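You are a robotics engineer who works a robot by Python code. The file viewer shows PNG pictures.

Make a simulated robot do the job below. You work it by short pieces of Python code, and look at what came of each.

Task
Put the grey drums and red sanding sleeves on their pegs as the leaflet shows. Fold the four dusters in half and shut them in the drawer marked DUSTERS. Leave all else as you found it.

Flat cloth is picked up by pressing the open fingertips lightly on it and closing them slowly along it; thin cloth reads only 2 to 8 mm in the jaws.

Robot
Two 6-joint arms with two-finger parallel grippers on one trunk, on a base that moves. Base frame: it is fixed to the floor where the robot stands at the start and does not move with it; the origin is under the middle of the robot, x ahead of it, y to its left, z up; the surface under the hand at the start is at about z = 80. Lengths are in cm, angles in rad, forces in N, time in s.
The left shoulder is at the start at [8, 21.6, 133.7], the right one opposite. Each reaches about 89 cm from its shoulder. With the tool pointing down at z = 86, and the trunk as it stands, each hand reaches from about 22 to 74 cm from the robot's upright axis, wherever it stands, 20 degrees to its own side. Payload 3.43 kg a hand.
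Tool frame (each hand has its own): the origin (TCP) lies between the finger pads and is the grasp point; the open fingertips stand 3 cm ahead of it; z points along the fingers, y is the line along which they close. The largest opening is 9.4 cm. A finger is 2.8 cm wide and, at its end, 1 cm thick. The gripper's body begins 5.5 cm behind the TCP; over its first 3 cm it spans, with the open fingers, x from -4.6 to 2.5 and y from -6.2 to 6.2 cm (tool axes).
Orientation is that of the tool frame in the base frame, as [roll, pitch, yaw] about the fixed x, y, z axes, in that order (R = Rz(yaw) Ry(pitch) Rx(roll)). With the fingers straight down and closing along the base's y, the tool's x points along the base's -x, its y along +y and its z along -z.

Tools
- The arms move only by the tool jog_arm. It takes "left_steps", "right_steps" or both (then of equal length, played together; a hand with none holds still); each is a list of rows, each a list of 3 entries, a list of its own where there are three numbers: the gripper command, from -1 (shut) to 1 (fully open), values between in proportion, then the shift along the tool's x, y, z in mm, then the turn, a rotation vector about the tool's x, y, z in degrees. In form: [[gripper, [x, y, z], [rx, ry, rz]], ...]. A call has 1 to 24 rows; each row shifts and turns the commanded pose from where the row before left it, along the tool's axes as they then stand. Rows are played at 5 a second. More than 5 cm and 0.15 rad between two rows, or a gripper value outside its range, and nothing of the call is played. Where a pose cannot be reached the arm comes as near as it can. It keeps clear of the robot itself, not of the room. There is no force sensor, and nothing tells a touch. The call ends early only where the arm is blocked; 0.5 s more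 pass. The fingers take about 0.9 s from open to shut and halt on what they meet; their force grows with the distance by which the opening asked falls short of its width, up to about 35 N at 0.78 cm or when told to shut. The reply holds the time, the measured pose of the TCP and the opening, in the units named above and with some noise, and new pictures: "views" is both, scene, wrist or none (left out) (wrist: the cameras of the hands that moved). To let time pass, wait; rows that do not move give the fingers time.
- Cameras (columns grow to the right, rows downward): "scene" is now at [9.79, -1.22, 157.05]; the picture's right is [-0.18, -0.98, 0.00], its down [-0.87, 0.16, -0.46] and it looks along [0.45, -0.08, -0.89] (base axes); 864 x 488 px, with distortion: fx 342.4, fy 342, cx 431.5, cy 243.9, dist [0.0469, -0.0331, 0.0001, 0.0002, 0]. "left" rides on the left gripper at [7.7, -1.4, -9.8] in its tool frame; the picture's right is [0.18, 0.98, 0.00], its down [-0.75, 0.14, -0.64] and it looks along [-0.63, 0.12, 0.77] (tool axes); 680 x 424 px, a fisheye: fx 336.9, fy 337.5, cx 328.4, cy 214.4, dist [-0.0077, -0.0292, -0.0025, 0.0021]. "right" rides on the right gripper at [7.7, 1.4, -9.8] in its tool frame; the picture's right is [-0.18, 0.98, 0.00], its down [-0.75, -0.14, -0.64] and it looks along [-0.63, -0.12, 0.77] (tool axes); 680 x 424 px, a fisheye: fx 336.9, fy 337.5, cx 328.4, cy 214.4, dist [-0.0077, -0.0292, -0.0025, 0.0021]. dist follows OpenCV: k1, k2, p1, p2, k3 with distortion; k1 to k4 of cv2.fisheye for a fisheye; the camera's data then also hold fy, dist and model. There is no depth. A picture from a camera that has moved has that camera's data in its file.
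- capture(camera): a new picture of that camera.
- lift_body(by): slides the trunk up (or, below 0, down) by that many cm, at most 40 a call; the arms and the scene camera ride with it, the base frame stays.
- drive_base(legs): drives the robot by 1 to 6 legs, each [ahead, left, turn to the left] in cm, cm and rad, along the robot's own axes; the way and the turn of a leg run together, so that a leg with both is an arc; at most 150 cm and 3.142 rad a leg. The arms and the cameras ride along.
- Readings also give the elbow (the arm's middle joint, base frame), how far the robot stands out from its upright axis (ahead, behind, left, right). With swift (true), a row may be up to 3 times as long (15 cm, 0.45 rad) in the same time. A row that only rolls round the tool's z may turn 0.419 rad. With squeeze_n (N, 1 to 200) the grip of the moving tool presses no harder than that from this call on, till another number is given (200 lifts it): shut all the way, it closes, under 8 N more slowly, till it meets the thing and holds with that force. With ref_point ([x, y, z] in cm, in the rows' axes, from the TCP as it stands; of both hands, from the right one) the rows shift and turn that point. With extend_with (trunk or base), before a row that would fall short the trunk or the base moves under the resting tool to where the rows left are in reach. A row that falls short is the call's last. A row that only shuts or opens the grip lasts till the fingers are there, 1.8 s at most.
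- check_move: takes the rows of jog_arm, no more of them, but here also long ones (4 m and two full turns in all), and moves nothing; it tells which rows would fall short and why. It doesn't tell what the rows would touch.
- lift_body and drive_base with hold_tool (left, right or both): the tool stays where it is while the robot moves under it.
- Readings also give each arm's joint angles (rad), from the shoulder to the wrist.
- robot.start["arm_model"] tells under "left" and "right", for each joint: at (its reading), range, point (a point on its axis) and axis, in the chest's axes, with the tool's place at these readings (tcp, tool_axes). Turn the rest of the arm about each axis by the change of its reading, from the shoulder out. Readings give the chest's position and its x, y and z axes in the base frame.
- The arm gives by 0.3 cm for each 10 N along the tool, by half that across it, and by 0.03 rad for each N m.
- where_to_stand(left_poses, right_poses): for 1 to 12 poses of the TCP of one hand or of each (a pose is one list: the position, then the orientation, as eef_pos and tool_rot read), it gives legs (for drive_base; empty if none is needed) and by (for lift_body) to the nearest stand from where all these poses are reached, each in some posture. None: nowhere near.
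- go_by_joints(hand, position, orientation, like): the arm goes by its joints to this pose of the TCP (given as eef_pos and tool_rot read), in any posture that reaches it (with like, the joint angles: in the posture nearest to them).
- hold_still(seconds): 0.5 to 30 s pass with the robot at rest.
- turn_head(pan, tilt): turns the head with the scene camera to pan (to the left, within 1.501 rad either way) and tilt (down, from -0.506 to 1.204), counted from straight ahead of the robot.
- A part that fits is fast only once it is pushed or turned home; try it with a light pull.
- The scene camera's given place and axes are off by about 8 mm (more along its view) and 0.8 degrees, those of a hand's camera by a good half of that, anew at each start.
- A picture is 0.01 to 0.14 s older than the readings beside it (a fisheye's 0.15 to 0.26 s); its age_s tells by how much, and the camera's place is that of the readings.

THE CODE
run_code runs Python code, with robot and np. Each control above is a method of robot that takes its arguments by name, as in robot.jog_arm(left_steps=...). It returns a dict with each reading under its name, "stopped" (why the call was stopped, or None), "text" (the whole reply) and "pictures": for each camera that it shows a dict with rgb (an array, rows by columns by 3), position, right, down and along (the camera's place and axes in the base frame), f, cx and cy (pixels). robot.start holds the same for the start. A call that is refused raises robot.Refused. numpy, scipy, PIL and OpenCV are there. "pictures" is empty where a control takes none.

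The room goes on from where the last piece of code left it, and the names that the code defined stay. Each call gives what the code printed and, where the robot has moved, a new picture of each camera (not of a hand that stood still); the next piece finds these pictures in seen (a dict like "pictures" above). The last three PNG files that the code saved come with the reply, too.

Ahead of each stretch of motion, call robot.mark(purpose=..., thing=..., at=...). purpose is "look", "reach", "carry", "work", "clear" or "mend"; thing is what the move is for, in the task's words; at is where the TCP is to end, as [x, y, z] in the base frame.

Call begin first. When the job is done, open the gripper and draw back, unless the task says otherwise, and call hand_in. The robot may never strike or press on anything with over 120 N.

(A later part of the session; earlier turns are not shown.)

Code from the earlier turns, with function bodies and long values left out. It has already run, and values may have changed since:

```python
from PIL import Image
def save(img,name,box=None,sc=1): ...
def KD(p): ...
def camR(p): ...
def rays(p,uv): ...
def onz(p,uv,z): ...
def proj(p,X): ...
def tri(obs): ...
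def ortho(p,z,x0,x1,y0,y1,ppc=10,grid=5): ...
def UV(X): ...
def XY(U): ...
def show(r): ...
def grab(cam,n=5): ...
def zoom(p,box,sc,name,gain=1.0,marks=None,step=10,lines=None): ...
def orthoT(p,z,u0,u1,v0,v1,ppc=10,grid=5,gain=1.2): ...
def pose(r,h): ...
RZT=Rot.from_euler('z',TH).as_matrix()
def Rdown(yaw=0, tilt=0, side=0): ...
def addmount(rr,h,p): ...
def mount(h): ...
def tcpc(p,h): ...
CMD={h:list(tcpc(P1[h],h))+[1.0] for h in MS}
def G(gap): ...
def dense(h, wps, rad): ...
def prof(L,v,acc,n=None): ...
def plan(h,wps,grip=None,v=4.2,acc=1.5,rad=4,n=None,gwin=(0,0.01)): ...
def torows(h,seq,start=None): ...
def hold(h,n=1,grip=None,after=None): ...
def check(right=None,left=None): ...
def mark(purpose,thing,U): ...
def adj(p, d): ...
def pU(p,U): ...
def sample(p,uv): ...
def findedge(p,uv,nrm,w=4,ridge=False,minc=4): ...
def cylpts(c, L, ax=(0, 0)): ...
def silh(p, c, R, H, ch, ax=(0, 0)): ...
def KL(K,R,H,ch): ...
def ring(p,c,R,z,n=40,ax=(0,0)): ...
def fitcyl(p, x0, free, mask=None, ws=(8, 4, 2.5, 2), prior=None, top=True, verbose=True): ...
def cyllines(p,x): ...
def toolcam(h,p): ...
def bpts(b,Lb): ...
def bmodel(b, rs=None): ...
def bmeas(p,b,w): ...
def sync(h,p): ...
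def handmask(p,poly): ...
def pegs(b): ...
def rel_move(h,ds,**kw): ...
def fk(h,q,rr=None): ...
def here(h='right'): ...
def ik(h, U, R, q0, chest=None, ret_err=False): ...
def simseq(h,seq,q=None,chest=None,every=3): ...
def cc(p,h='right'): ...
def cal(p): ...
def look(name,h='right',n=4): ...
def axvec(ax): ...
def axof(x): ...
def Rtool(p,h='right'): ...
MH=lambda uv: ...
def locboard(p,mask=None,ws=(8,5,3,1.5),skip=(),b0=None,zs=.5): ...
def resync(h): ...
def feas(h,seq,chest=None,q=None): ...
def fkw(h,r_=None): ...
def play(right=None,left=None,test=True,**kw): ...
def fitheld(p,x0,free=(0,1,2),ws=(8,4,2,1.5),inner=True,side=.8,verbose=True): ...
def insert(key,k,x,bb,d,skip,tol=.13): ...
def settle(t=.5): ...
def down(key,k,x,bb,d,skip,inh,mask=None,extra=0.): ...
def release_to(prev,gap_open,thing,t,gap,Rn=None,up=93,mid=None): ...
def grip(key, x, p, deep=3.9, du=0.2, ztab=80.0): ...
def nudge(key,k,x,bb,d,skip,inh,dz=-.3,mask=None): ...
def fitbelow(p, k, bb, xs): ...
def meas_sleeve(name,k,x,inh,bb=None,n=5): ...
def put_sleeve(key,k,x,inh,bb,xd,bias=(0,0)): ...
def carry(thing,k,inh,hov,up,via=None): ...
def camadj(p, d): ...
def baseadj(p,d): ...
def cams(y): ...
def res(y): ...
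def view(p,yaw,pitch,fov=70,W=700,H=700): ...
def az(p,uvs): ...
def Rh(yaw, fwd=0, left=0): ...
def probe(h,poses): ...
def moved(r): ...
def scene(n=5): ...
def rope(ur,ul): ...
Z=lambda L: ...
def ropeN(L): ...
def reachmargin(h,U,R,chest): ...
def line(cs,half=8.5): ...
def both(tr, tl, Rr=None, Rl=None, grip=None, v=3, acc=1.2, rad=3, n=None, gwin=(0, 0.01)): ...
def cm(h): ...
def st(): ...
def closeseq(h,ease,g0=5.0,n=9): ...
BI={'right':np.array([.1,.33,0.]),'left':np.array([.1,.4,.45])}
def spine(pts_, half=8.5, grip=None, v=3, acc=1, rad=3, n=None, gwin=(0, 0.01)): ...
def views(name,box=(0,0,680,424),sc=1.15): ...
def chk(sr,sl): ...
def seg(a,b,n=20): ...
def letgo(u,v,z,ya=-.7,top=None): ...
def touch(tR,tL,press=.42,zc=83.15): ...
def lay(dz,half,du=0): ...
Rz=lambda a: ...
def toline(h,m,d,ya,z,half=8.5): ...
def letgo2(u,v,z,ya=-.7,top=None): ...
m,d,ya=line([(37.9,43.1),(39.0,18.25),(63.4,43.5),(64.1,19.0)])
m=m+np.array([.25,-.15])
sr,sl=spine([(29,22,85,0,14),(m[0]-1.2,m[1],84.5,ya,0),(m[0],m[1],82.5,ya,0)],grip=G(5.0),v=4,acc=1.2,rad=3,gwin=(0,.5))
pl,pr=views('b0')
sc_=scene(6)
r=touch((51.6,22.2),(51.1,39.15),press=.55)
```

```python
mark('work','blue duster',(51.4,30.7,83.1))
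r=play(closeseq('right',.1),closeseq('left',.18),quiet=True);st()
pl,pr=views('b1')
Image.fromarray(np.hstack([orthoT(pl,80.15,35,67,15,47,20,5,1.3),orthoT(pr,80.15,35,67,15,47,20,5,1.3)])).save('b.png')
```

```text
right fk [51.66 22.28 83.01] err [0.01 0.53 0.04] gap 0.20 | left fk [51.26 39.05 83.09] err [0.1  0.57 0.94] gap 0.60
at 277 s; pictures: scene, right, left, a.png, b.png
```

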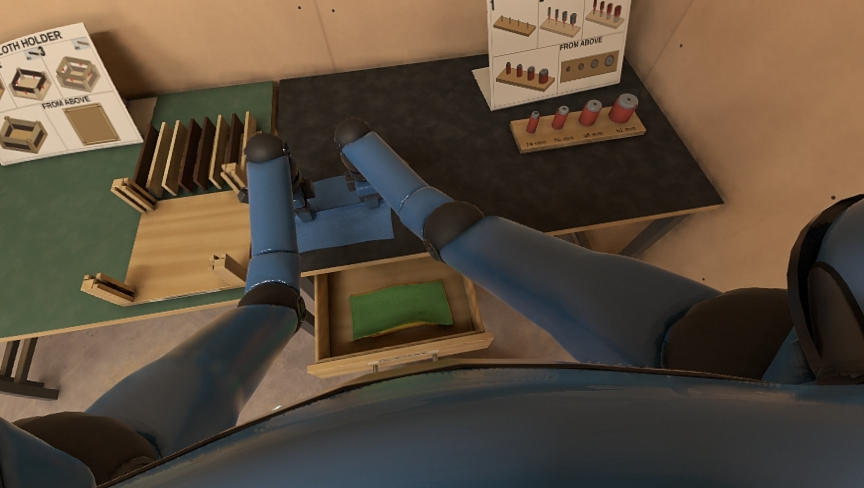

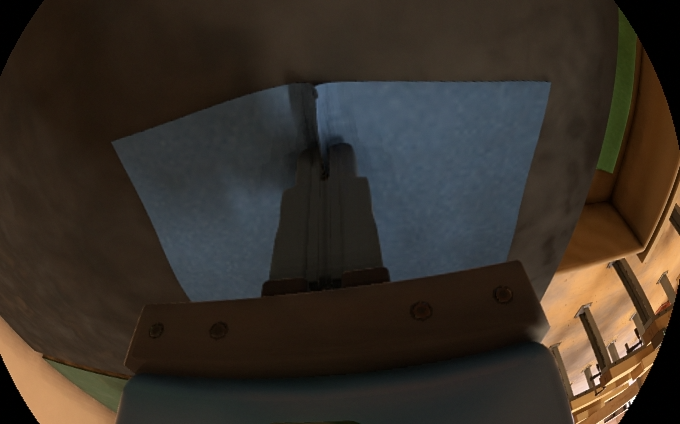

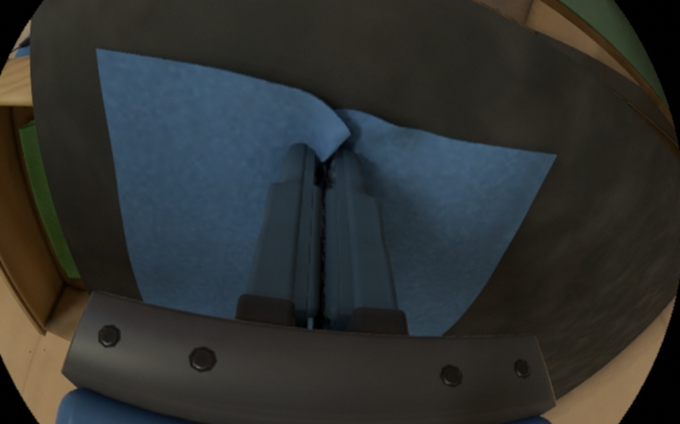

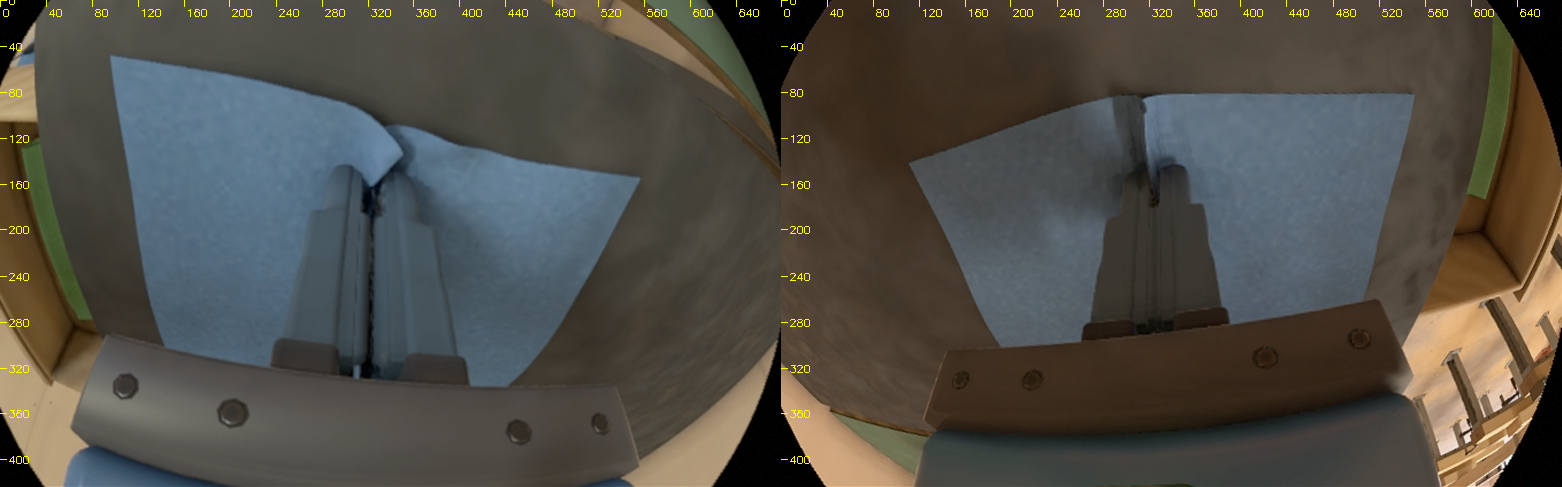

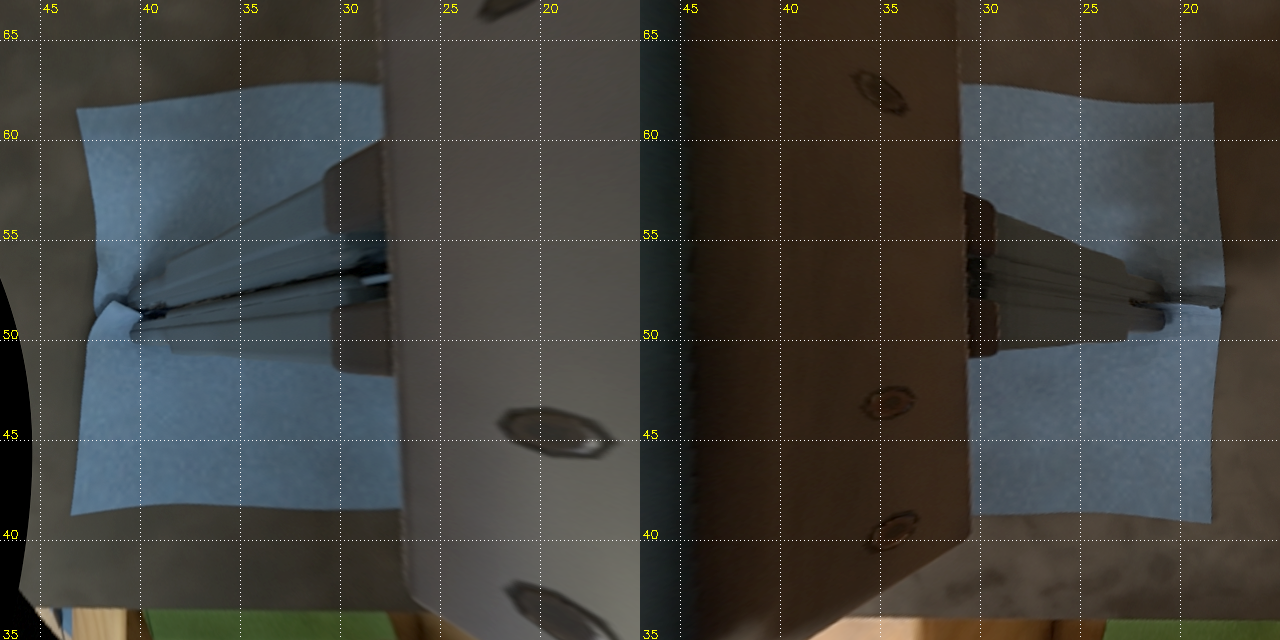

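```python
ya=1.5
BI['left']=np.array([.1,.55,.55]);BI['right']=np.array([0,.45,-.15])
sr,sl=spine([(51.45,30.68,84,ya,3),(50.9,30.68,91.8,ya,16)],half=8.42,v=1.8,acc=.35)
r=play(sr+hold('right',1,after=sr),sl+hold('left',1,after=sl),quiet=True);st()
pl,pr=views('b2')
Image.fromarray(np.hstack([zoom(pl,(230,0,430,220),3.6,None,1.7,step=20),zoom(pr,(230,0,430,220),3.6,None,1.7,step=20)])).save('b.png')
```

```text
right fk [50.09 22.34 94.59] err [-0.2   0.55 -0.25] gap 0.20 | left fk [49.77 39.09 94.8 ] err [0.02 0.57 0.67] gap 0.18
at 280 s; pictures: scene, right, left, a.png, b.png
```

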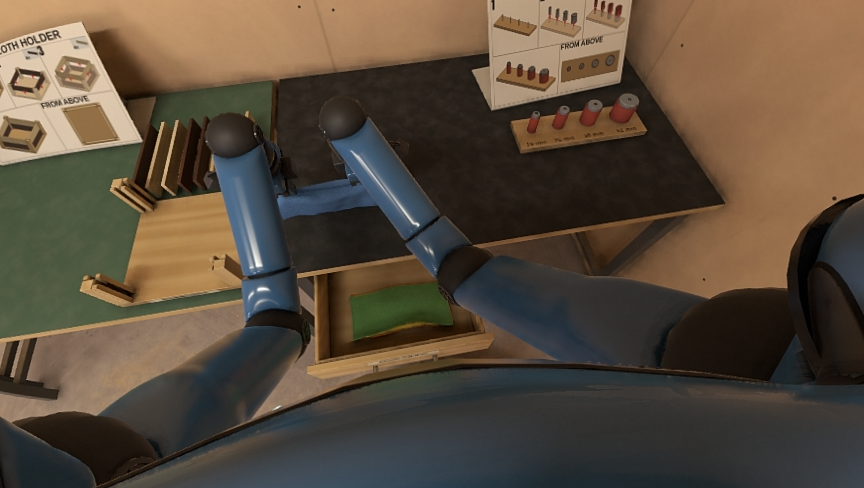

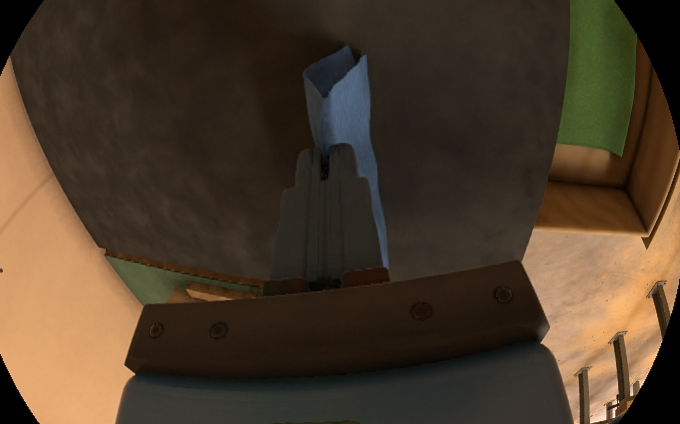

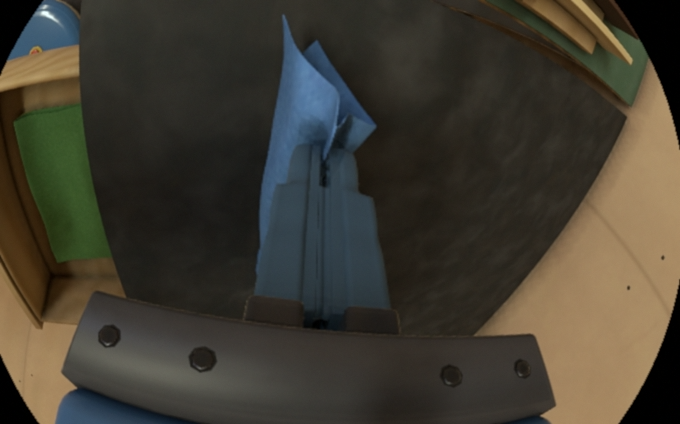

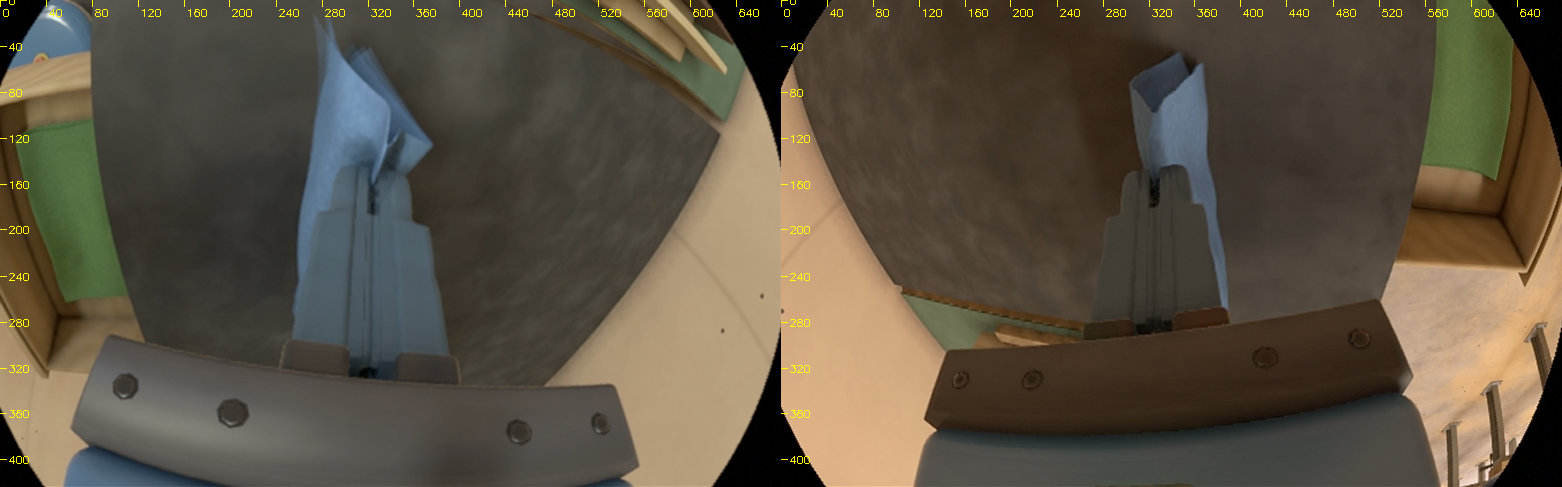

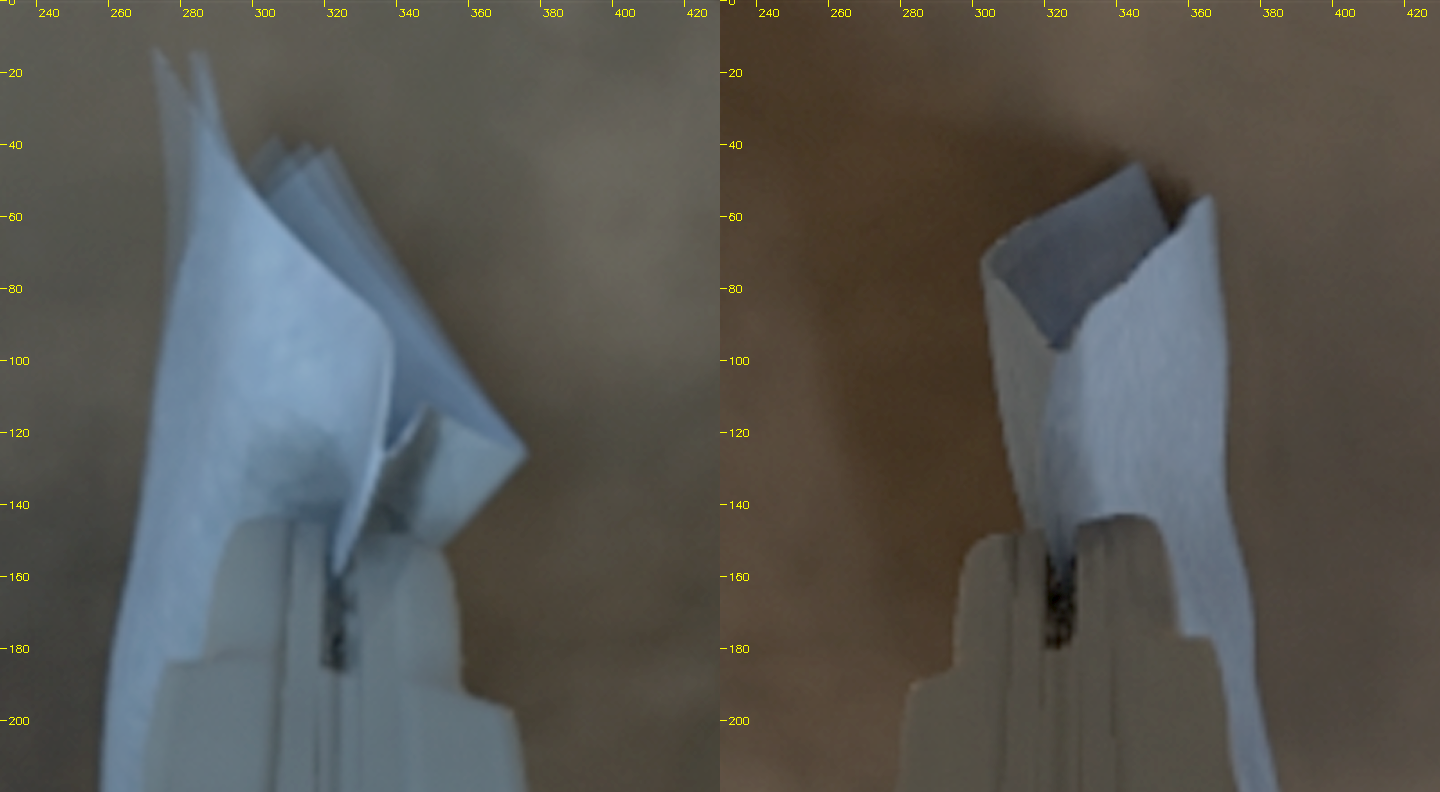

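```python
mark('carry','blue duster',(31.3,20.4,82.6))
path=[(40,25,92.2,0,21),(27.3,20.4,92,-.7,23),(26.0,20.4,80.4,-.7,20),(32.3,20.4,79.9,-.7,22)]
sr,sl=spine(path,half=8.42,v=2.1,acc=.4,rad=4);print(len(sr))
r=play(sr+hold('right',1,after=sr),sl+hold('left',1,after=sl),quiet=True);st()
pl,pr=views('b3')
```

```text
25
right fk [30.9  11.87 82.76] err [-0.17  0.33 -0.07] gap 0.20 | left fk [31.14 28.75 82.69] err [-0.04  0.46  0.55] gap 0.18
at 288 s; pictures: scene, right, left, a.png
```

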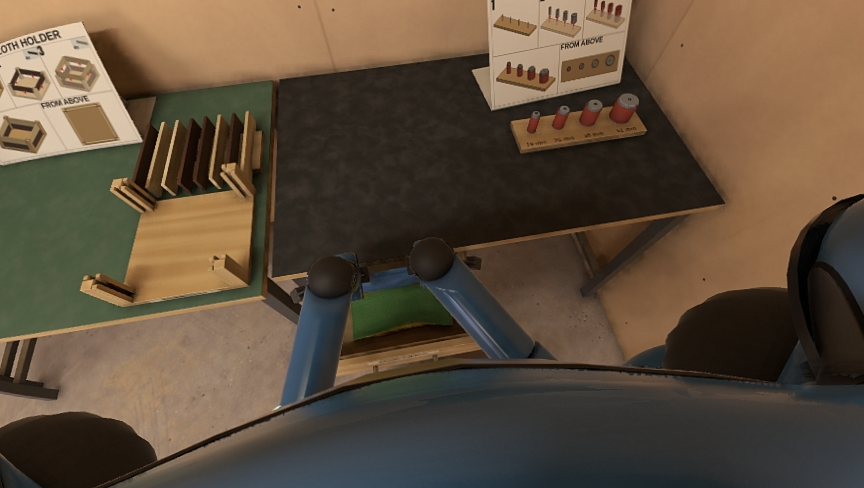

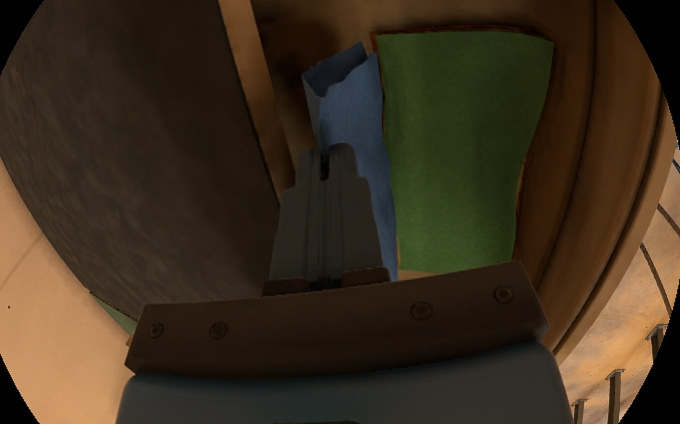

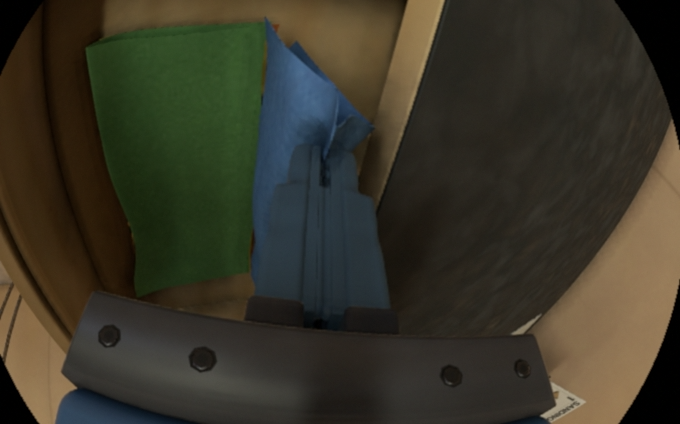

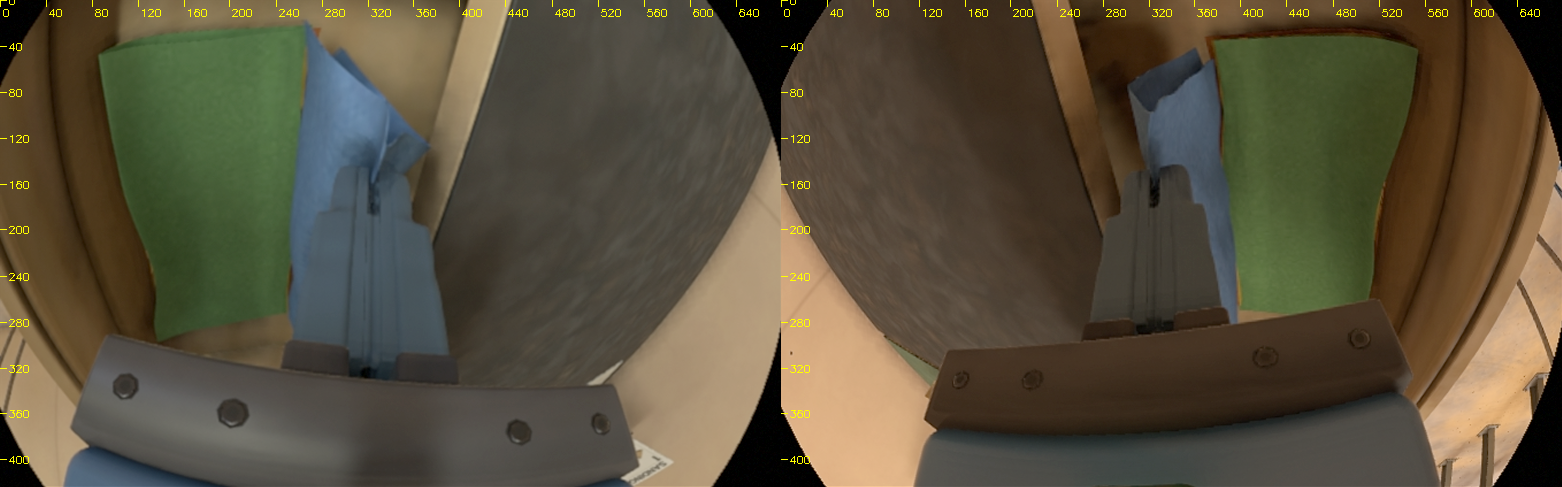

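```python
BI['left']=np.array([.12,.42,.52]);BI['right']=np.array([-.22,.4,-.03])
mark('work','blue duster',(21.7,20.4,72.5))
sr,sl=lay(1.2,8.45,-.5)
r=play(sr+hold('right',1,after=sr),sl+hold('left',1,after=sl),quiet=True);st()
pl,pr=views('b4')
```

```text
right fk [21.62 11.95 72.49] err [-0.24  0.4  -0.03] gap 0.20 | left fk [21.78 28.76 72.45] err [0.05 0.33 0.49] gap 0.18
at 291 s; pictures: scene, right, left, a.png
```

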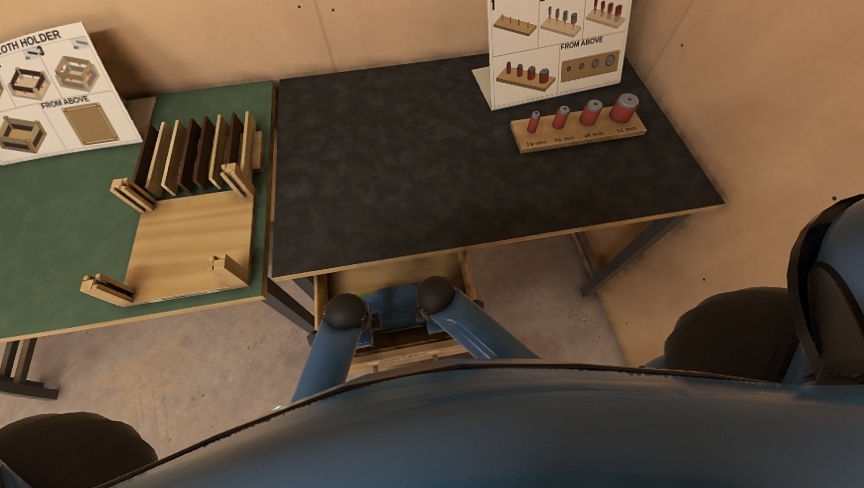

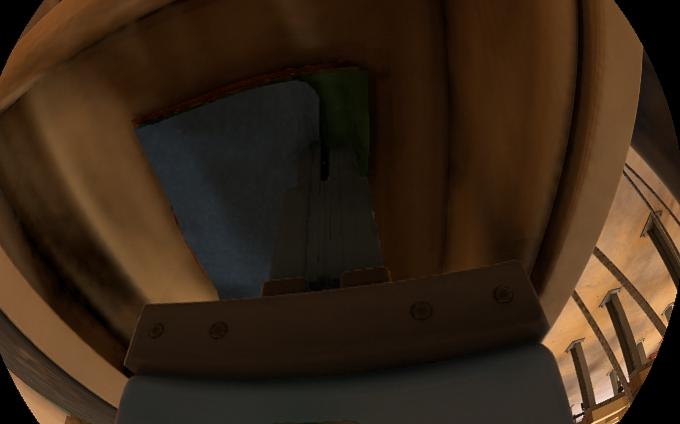

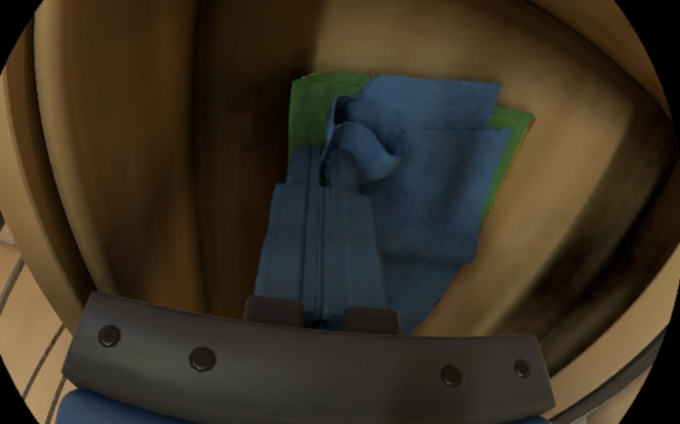

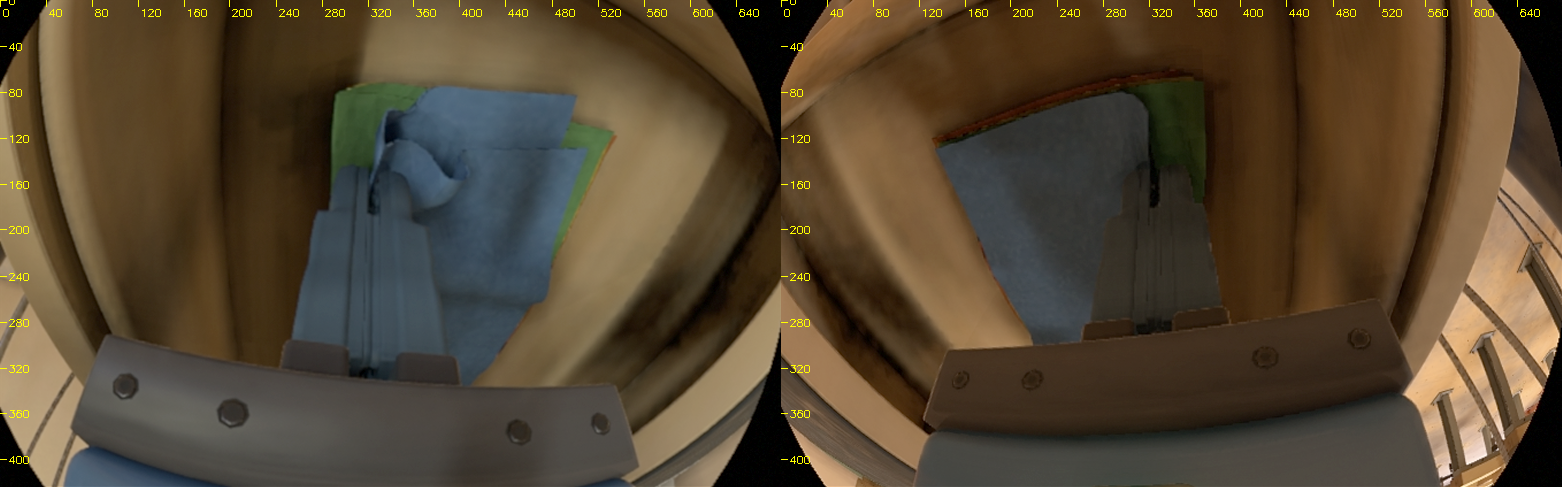

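```python
Image.fromarray(np.hstack([orthoT(pl,68.5,17,37,12,36,30,2,2.0),orthoT(pr,68.5,17,37,5,29,30,2,2.6)])).save('a.png')
zoom(pl,(260,50,560,340),4,'b.png',2.0,step=20)
sc_=scene(6);zoom(sc_,(330,250,470,350),8,'c.png',1.8,step=20);
```

```text
at 291 s; pictures: a.png, b.png, c.png
```

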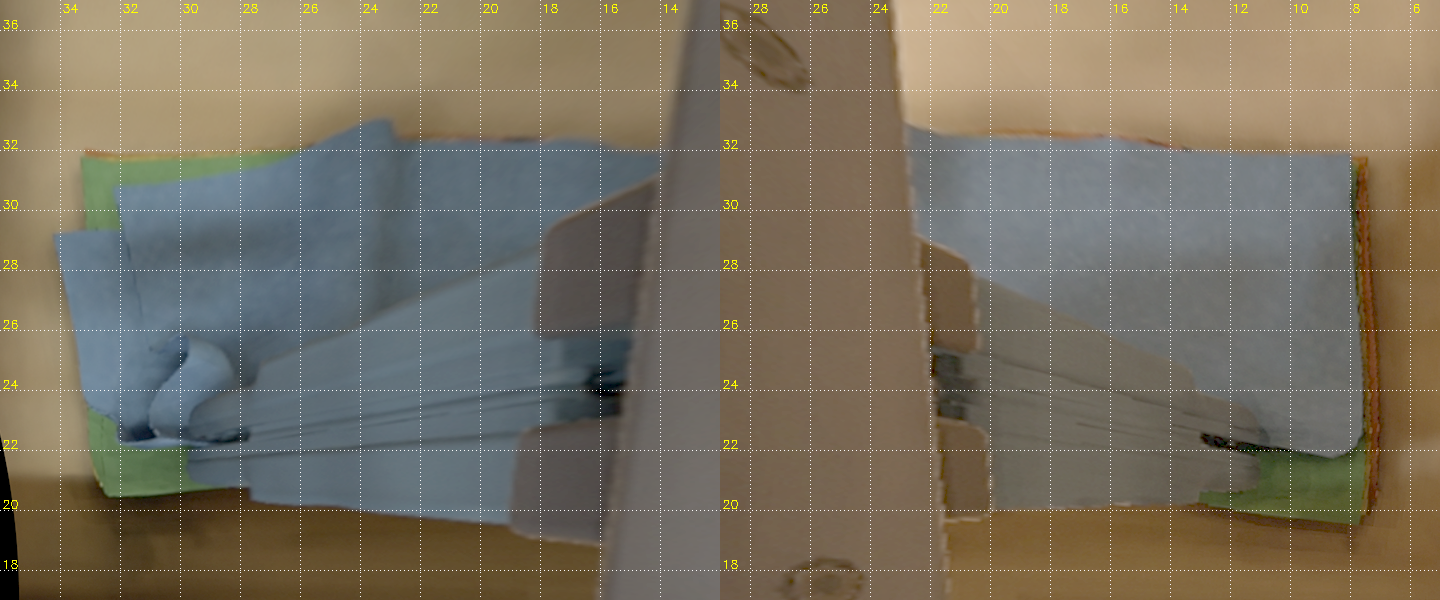

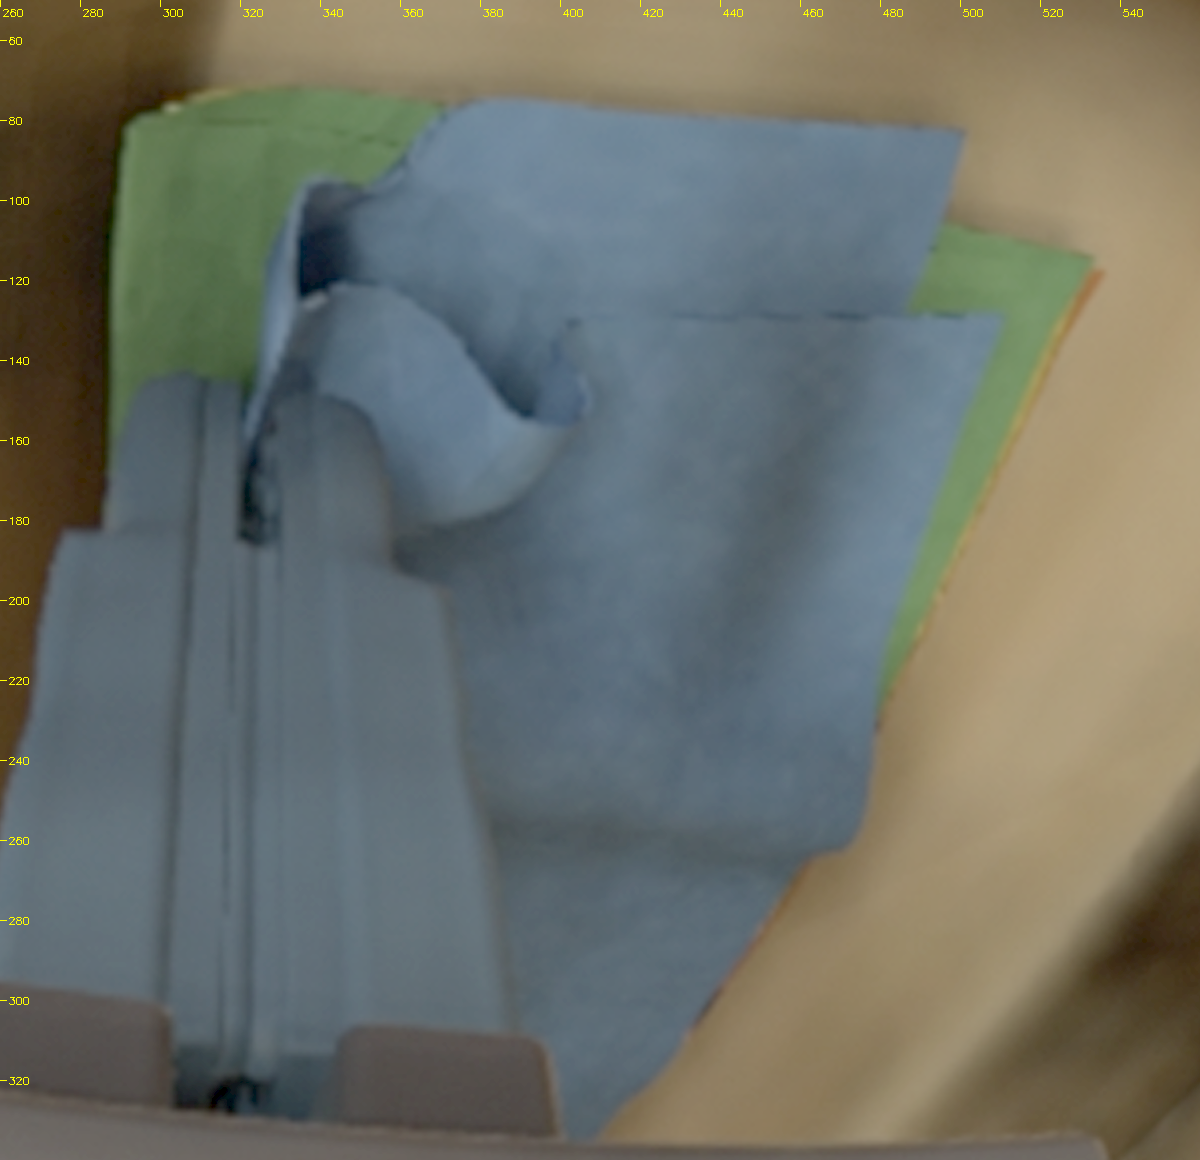

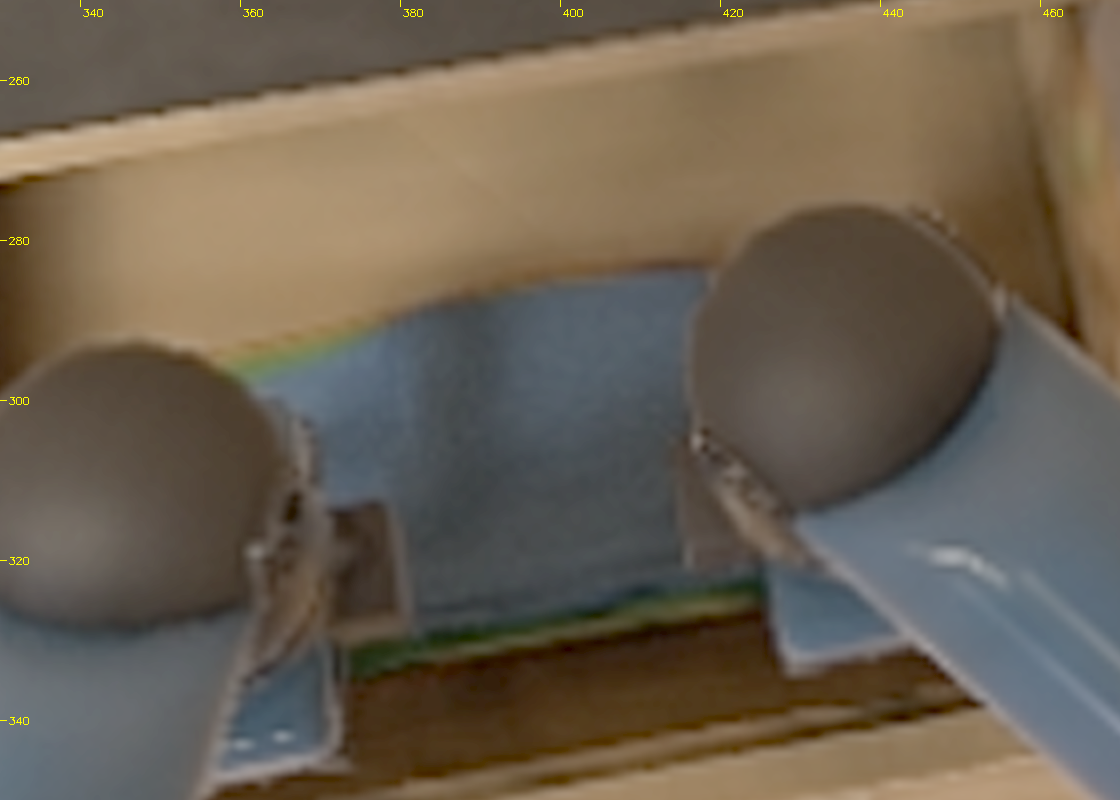

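```python
mark('clear','blue duster',(20.3,28.8,72.8))
_,sl=spine([(20.3,20.4,69.8,-.7,0)],half=8.45,grip=G(3.6),v=.5,acc=.4,n=5,gwin=(0,.8))
r=play(None,sl+hold('left',2,after=sl),quiet=True);st()
pl=look('b5L','left',3)
zoom(pl,(220,20,560,340),3.5,'b.png',2.0,step=20);
```

```text
right fk [21.6  11.91 72.48] err [-0.26  0.36 -0.03] gap 0.20 | left fk [20.26 28.7  72.74] err [-0.02  0.27  0.46] gap 3.64
at 293 s; pictures: scene, left, b.png
```

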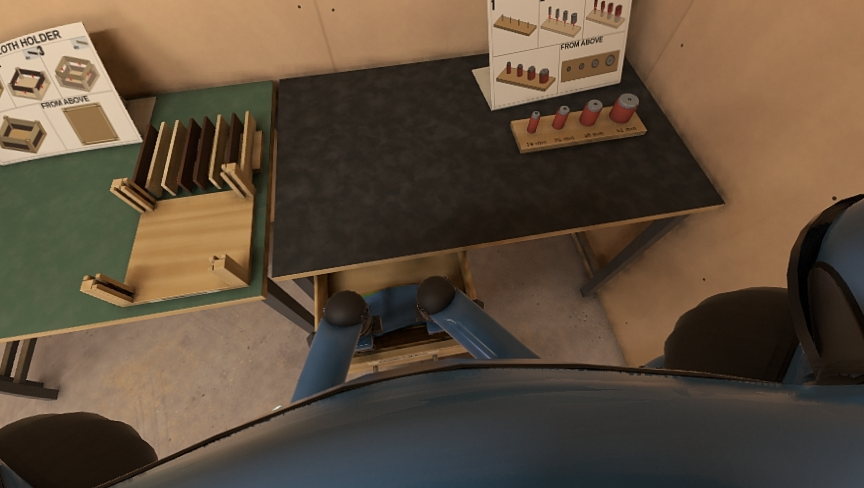

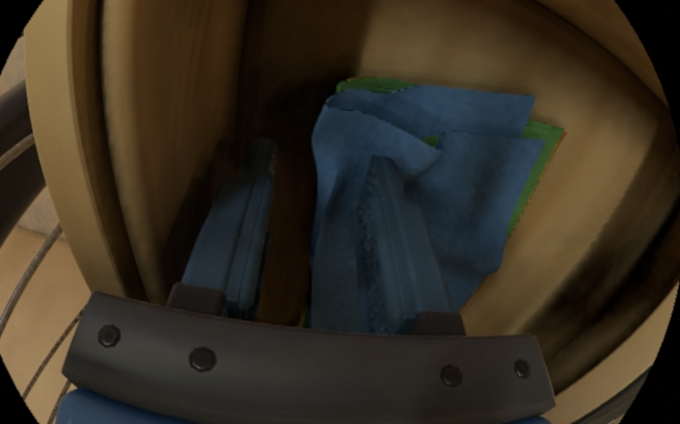

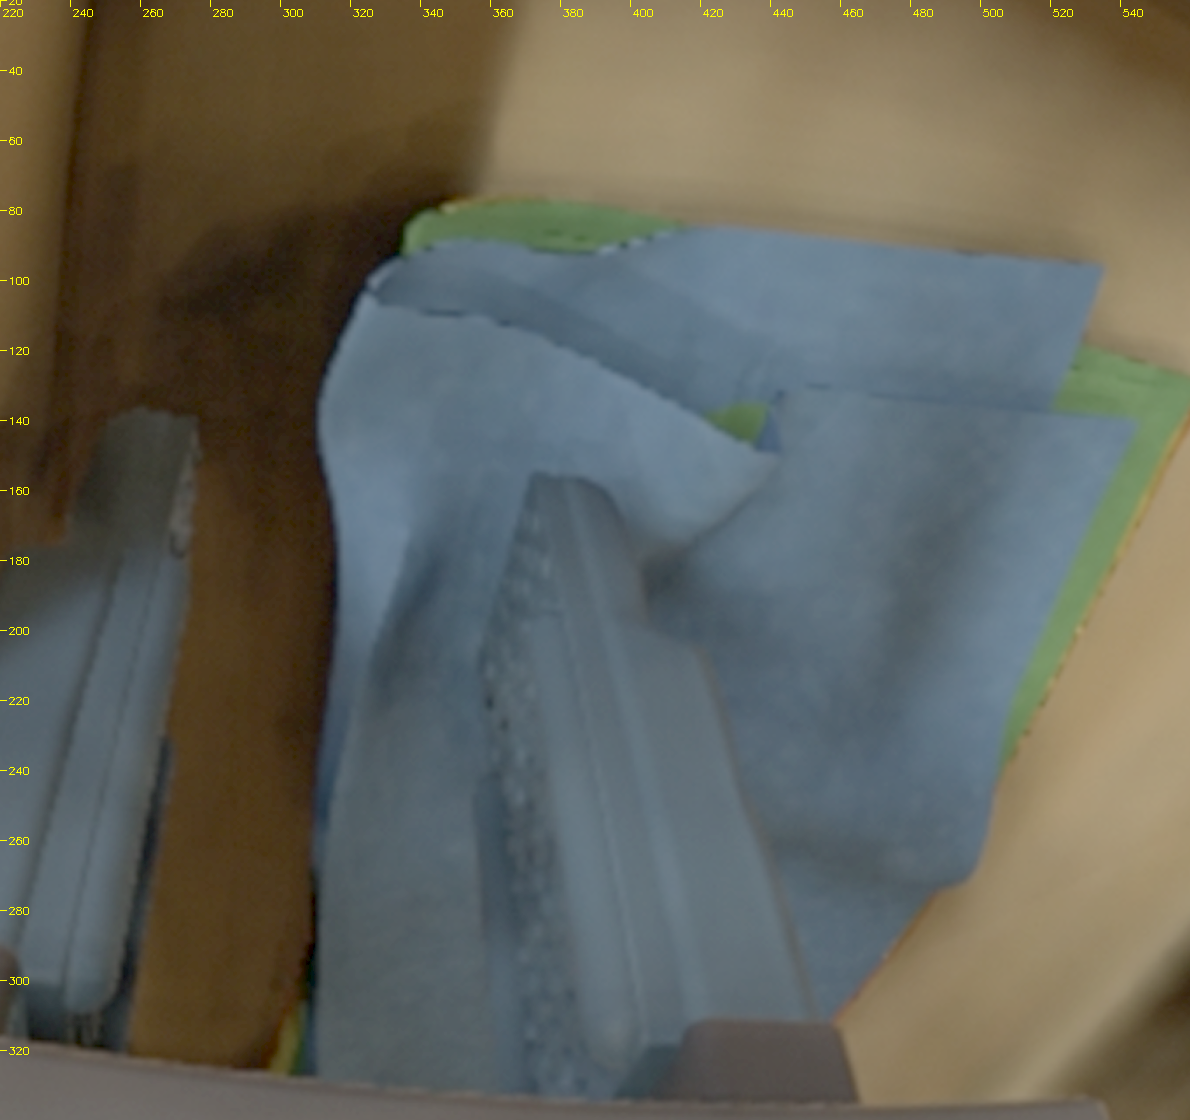

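```python
for z in (69,69.5,70,70.5):
    print(z,'blue fold',UV(onz(pl,[(325,103),(311,140),(316,180),(312,240),(311,300)],z))[:,:2].round(1).tolist(),'green',UV(onz(pl,[(336,88),(302,315)],z))[:,:2].round(1).tolist())
pr=look('b5R','right',5)
sc_=scene(8)
Image.fromarray(np.hstack([orthoT(pl,69.5,16,36,14,36,30,2,2.0),orthoT(sc_,69.5,16,36,8,36,30,2,1.9)])).save('a.png')
zoom(pr,(120,40,440,320),3.5,'b.png',3.0,step=20);
```

```text
69 blue fold [[20.0, 31.7], [19.7, 30.0], [20.2, 28.1], [20.6, 24.4], [21.3, 19.2]] green [[20.3, 32.4], [21.0, 17.4]]
69.5 blue fold [[20.0, 31.9], [19.7, 30.3], [20.2, 28.4], [20.6, 24.9], [21.2, 19.9]] green [[20.2, 32.5], [20.9, 18.2]]
70 blue fold [[19.9, 32.1], [19.7, 30.5], [20.2, 28.8], [20.5, 25.4], [21.2, 20.6]] green [[20.2, 32.7], [20.8, 18.9]]
70.5 blue fold [[19.9, 32.3], [19.7, 30.8], [20.1, 29.1], [20.4, 25.9], [21.1, 21.3]] green [[20.2, 32.9], [20.8, 19.7]]
at 293 s; pictures: a.png, b.png
```

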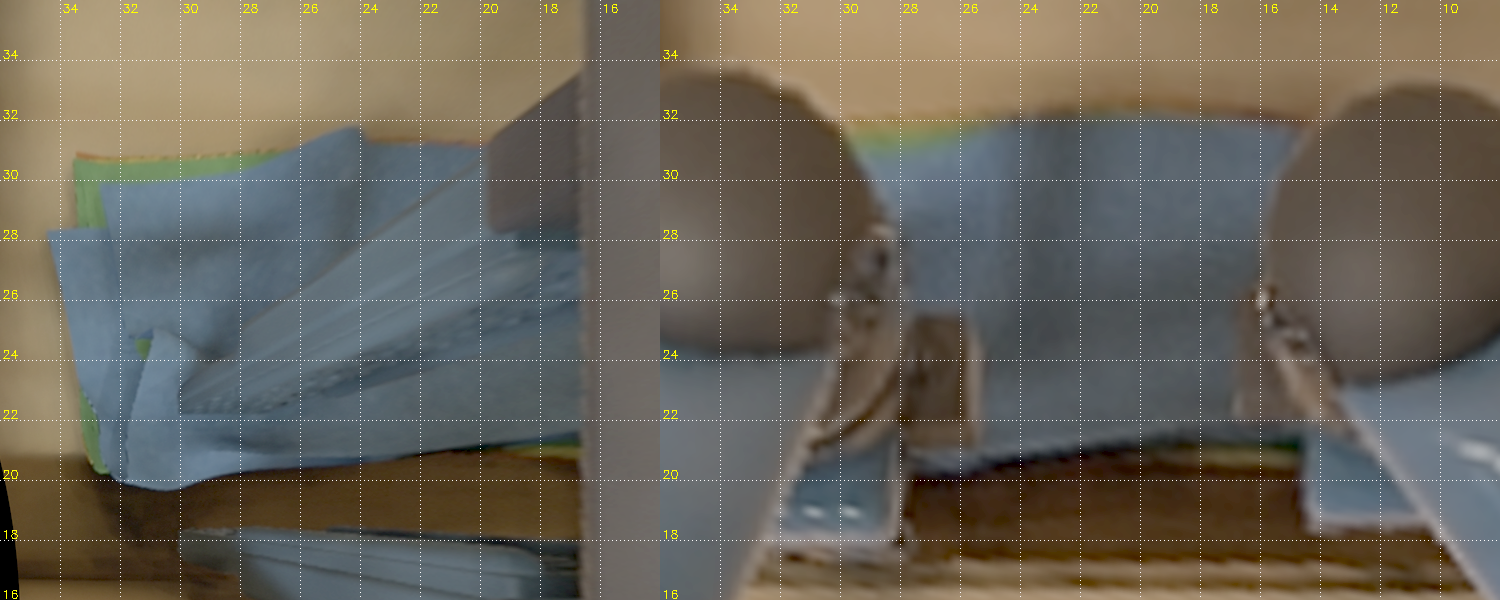

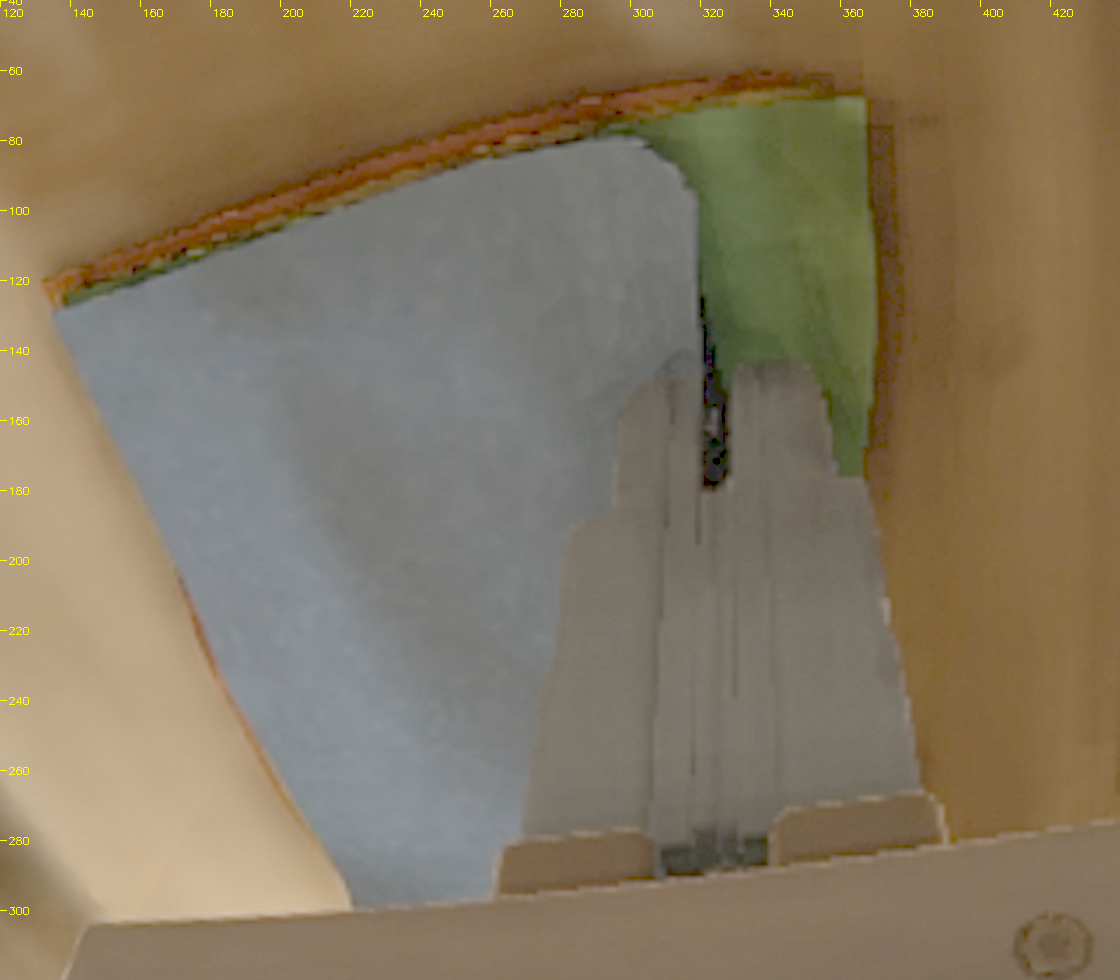

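```python
mark('mend','blue duster',(20.8,28.9,72.4))
_,sl=spine([(20.45,20.4,69.4,-.7,0),(20.8,20.4,69.35,-.7,0)],half=8.6,v=.5,acc=.4,n=9,rad=.1)
for i,row in enumerate(sl): row[2]=G(3.6*min(1,(9-i-1)/7))
sl[-1][2]=-1.
print([(UV(x[0]).round(2).tolist(),round(x[2],2)) for x in sl])
r=play(None,sl+hold('left',1,after=sl),quiet=True);st()
pl=look('b6L','left',3)
zoom(pl,(220,20,560,340),3.5,'b.png',2.0,step=20);
```

```text
[([20.3, 28.45, 72.23], -0.24), ([20.33, 28.48, 72.15], -0.24), ([20.37, 28.51, 72.06], -0.34), ([20.4, 28.54, 71.98], -0.45), ([20.45, 28.57, 71.9], -0.56), ([20.54, 28.58, 71.87], -0.67), ([20.64, 28.58, 71.85], -0.78), ([20.73, 28.58, 71.84], -0.89), ([20.79, 28.58, 71.83], -1.0)]
right fk [21.6  11.91 72.48] err [-0.26  0.36 -0.03] gap 0.20 | left fk [20.8  28.92 72.42] err [0.01 0.34 0.59] gap 0.17
at 296 s; pictures: scene, left, b.png
```

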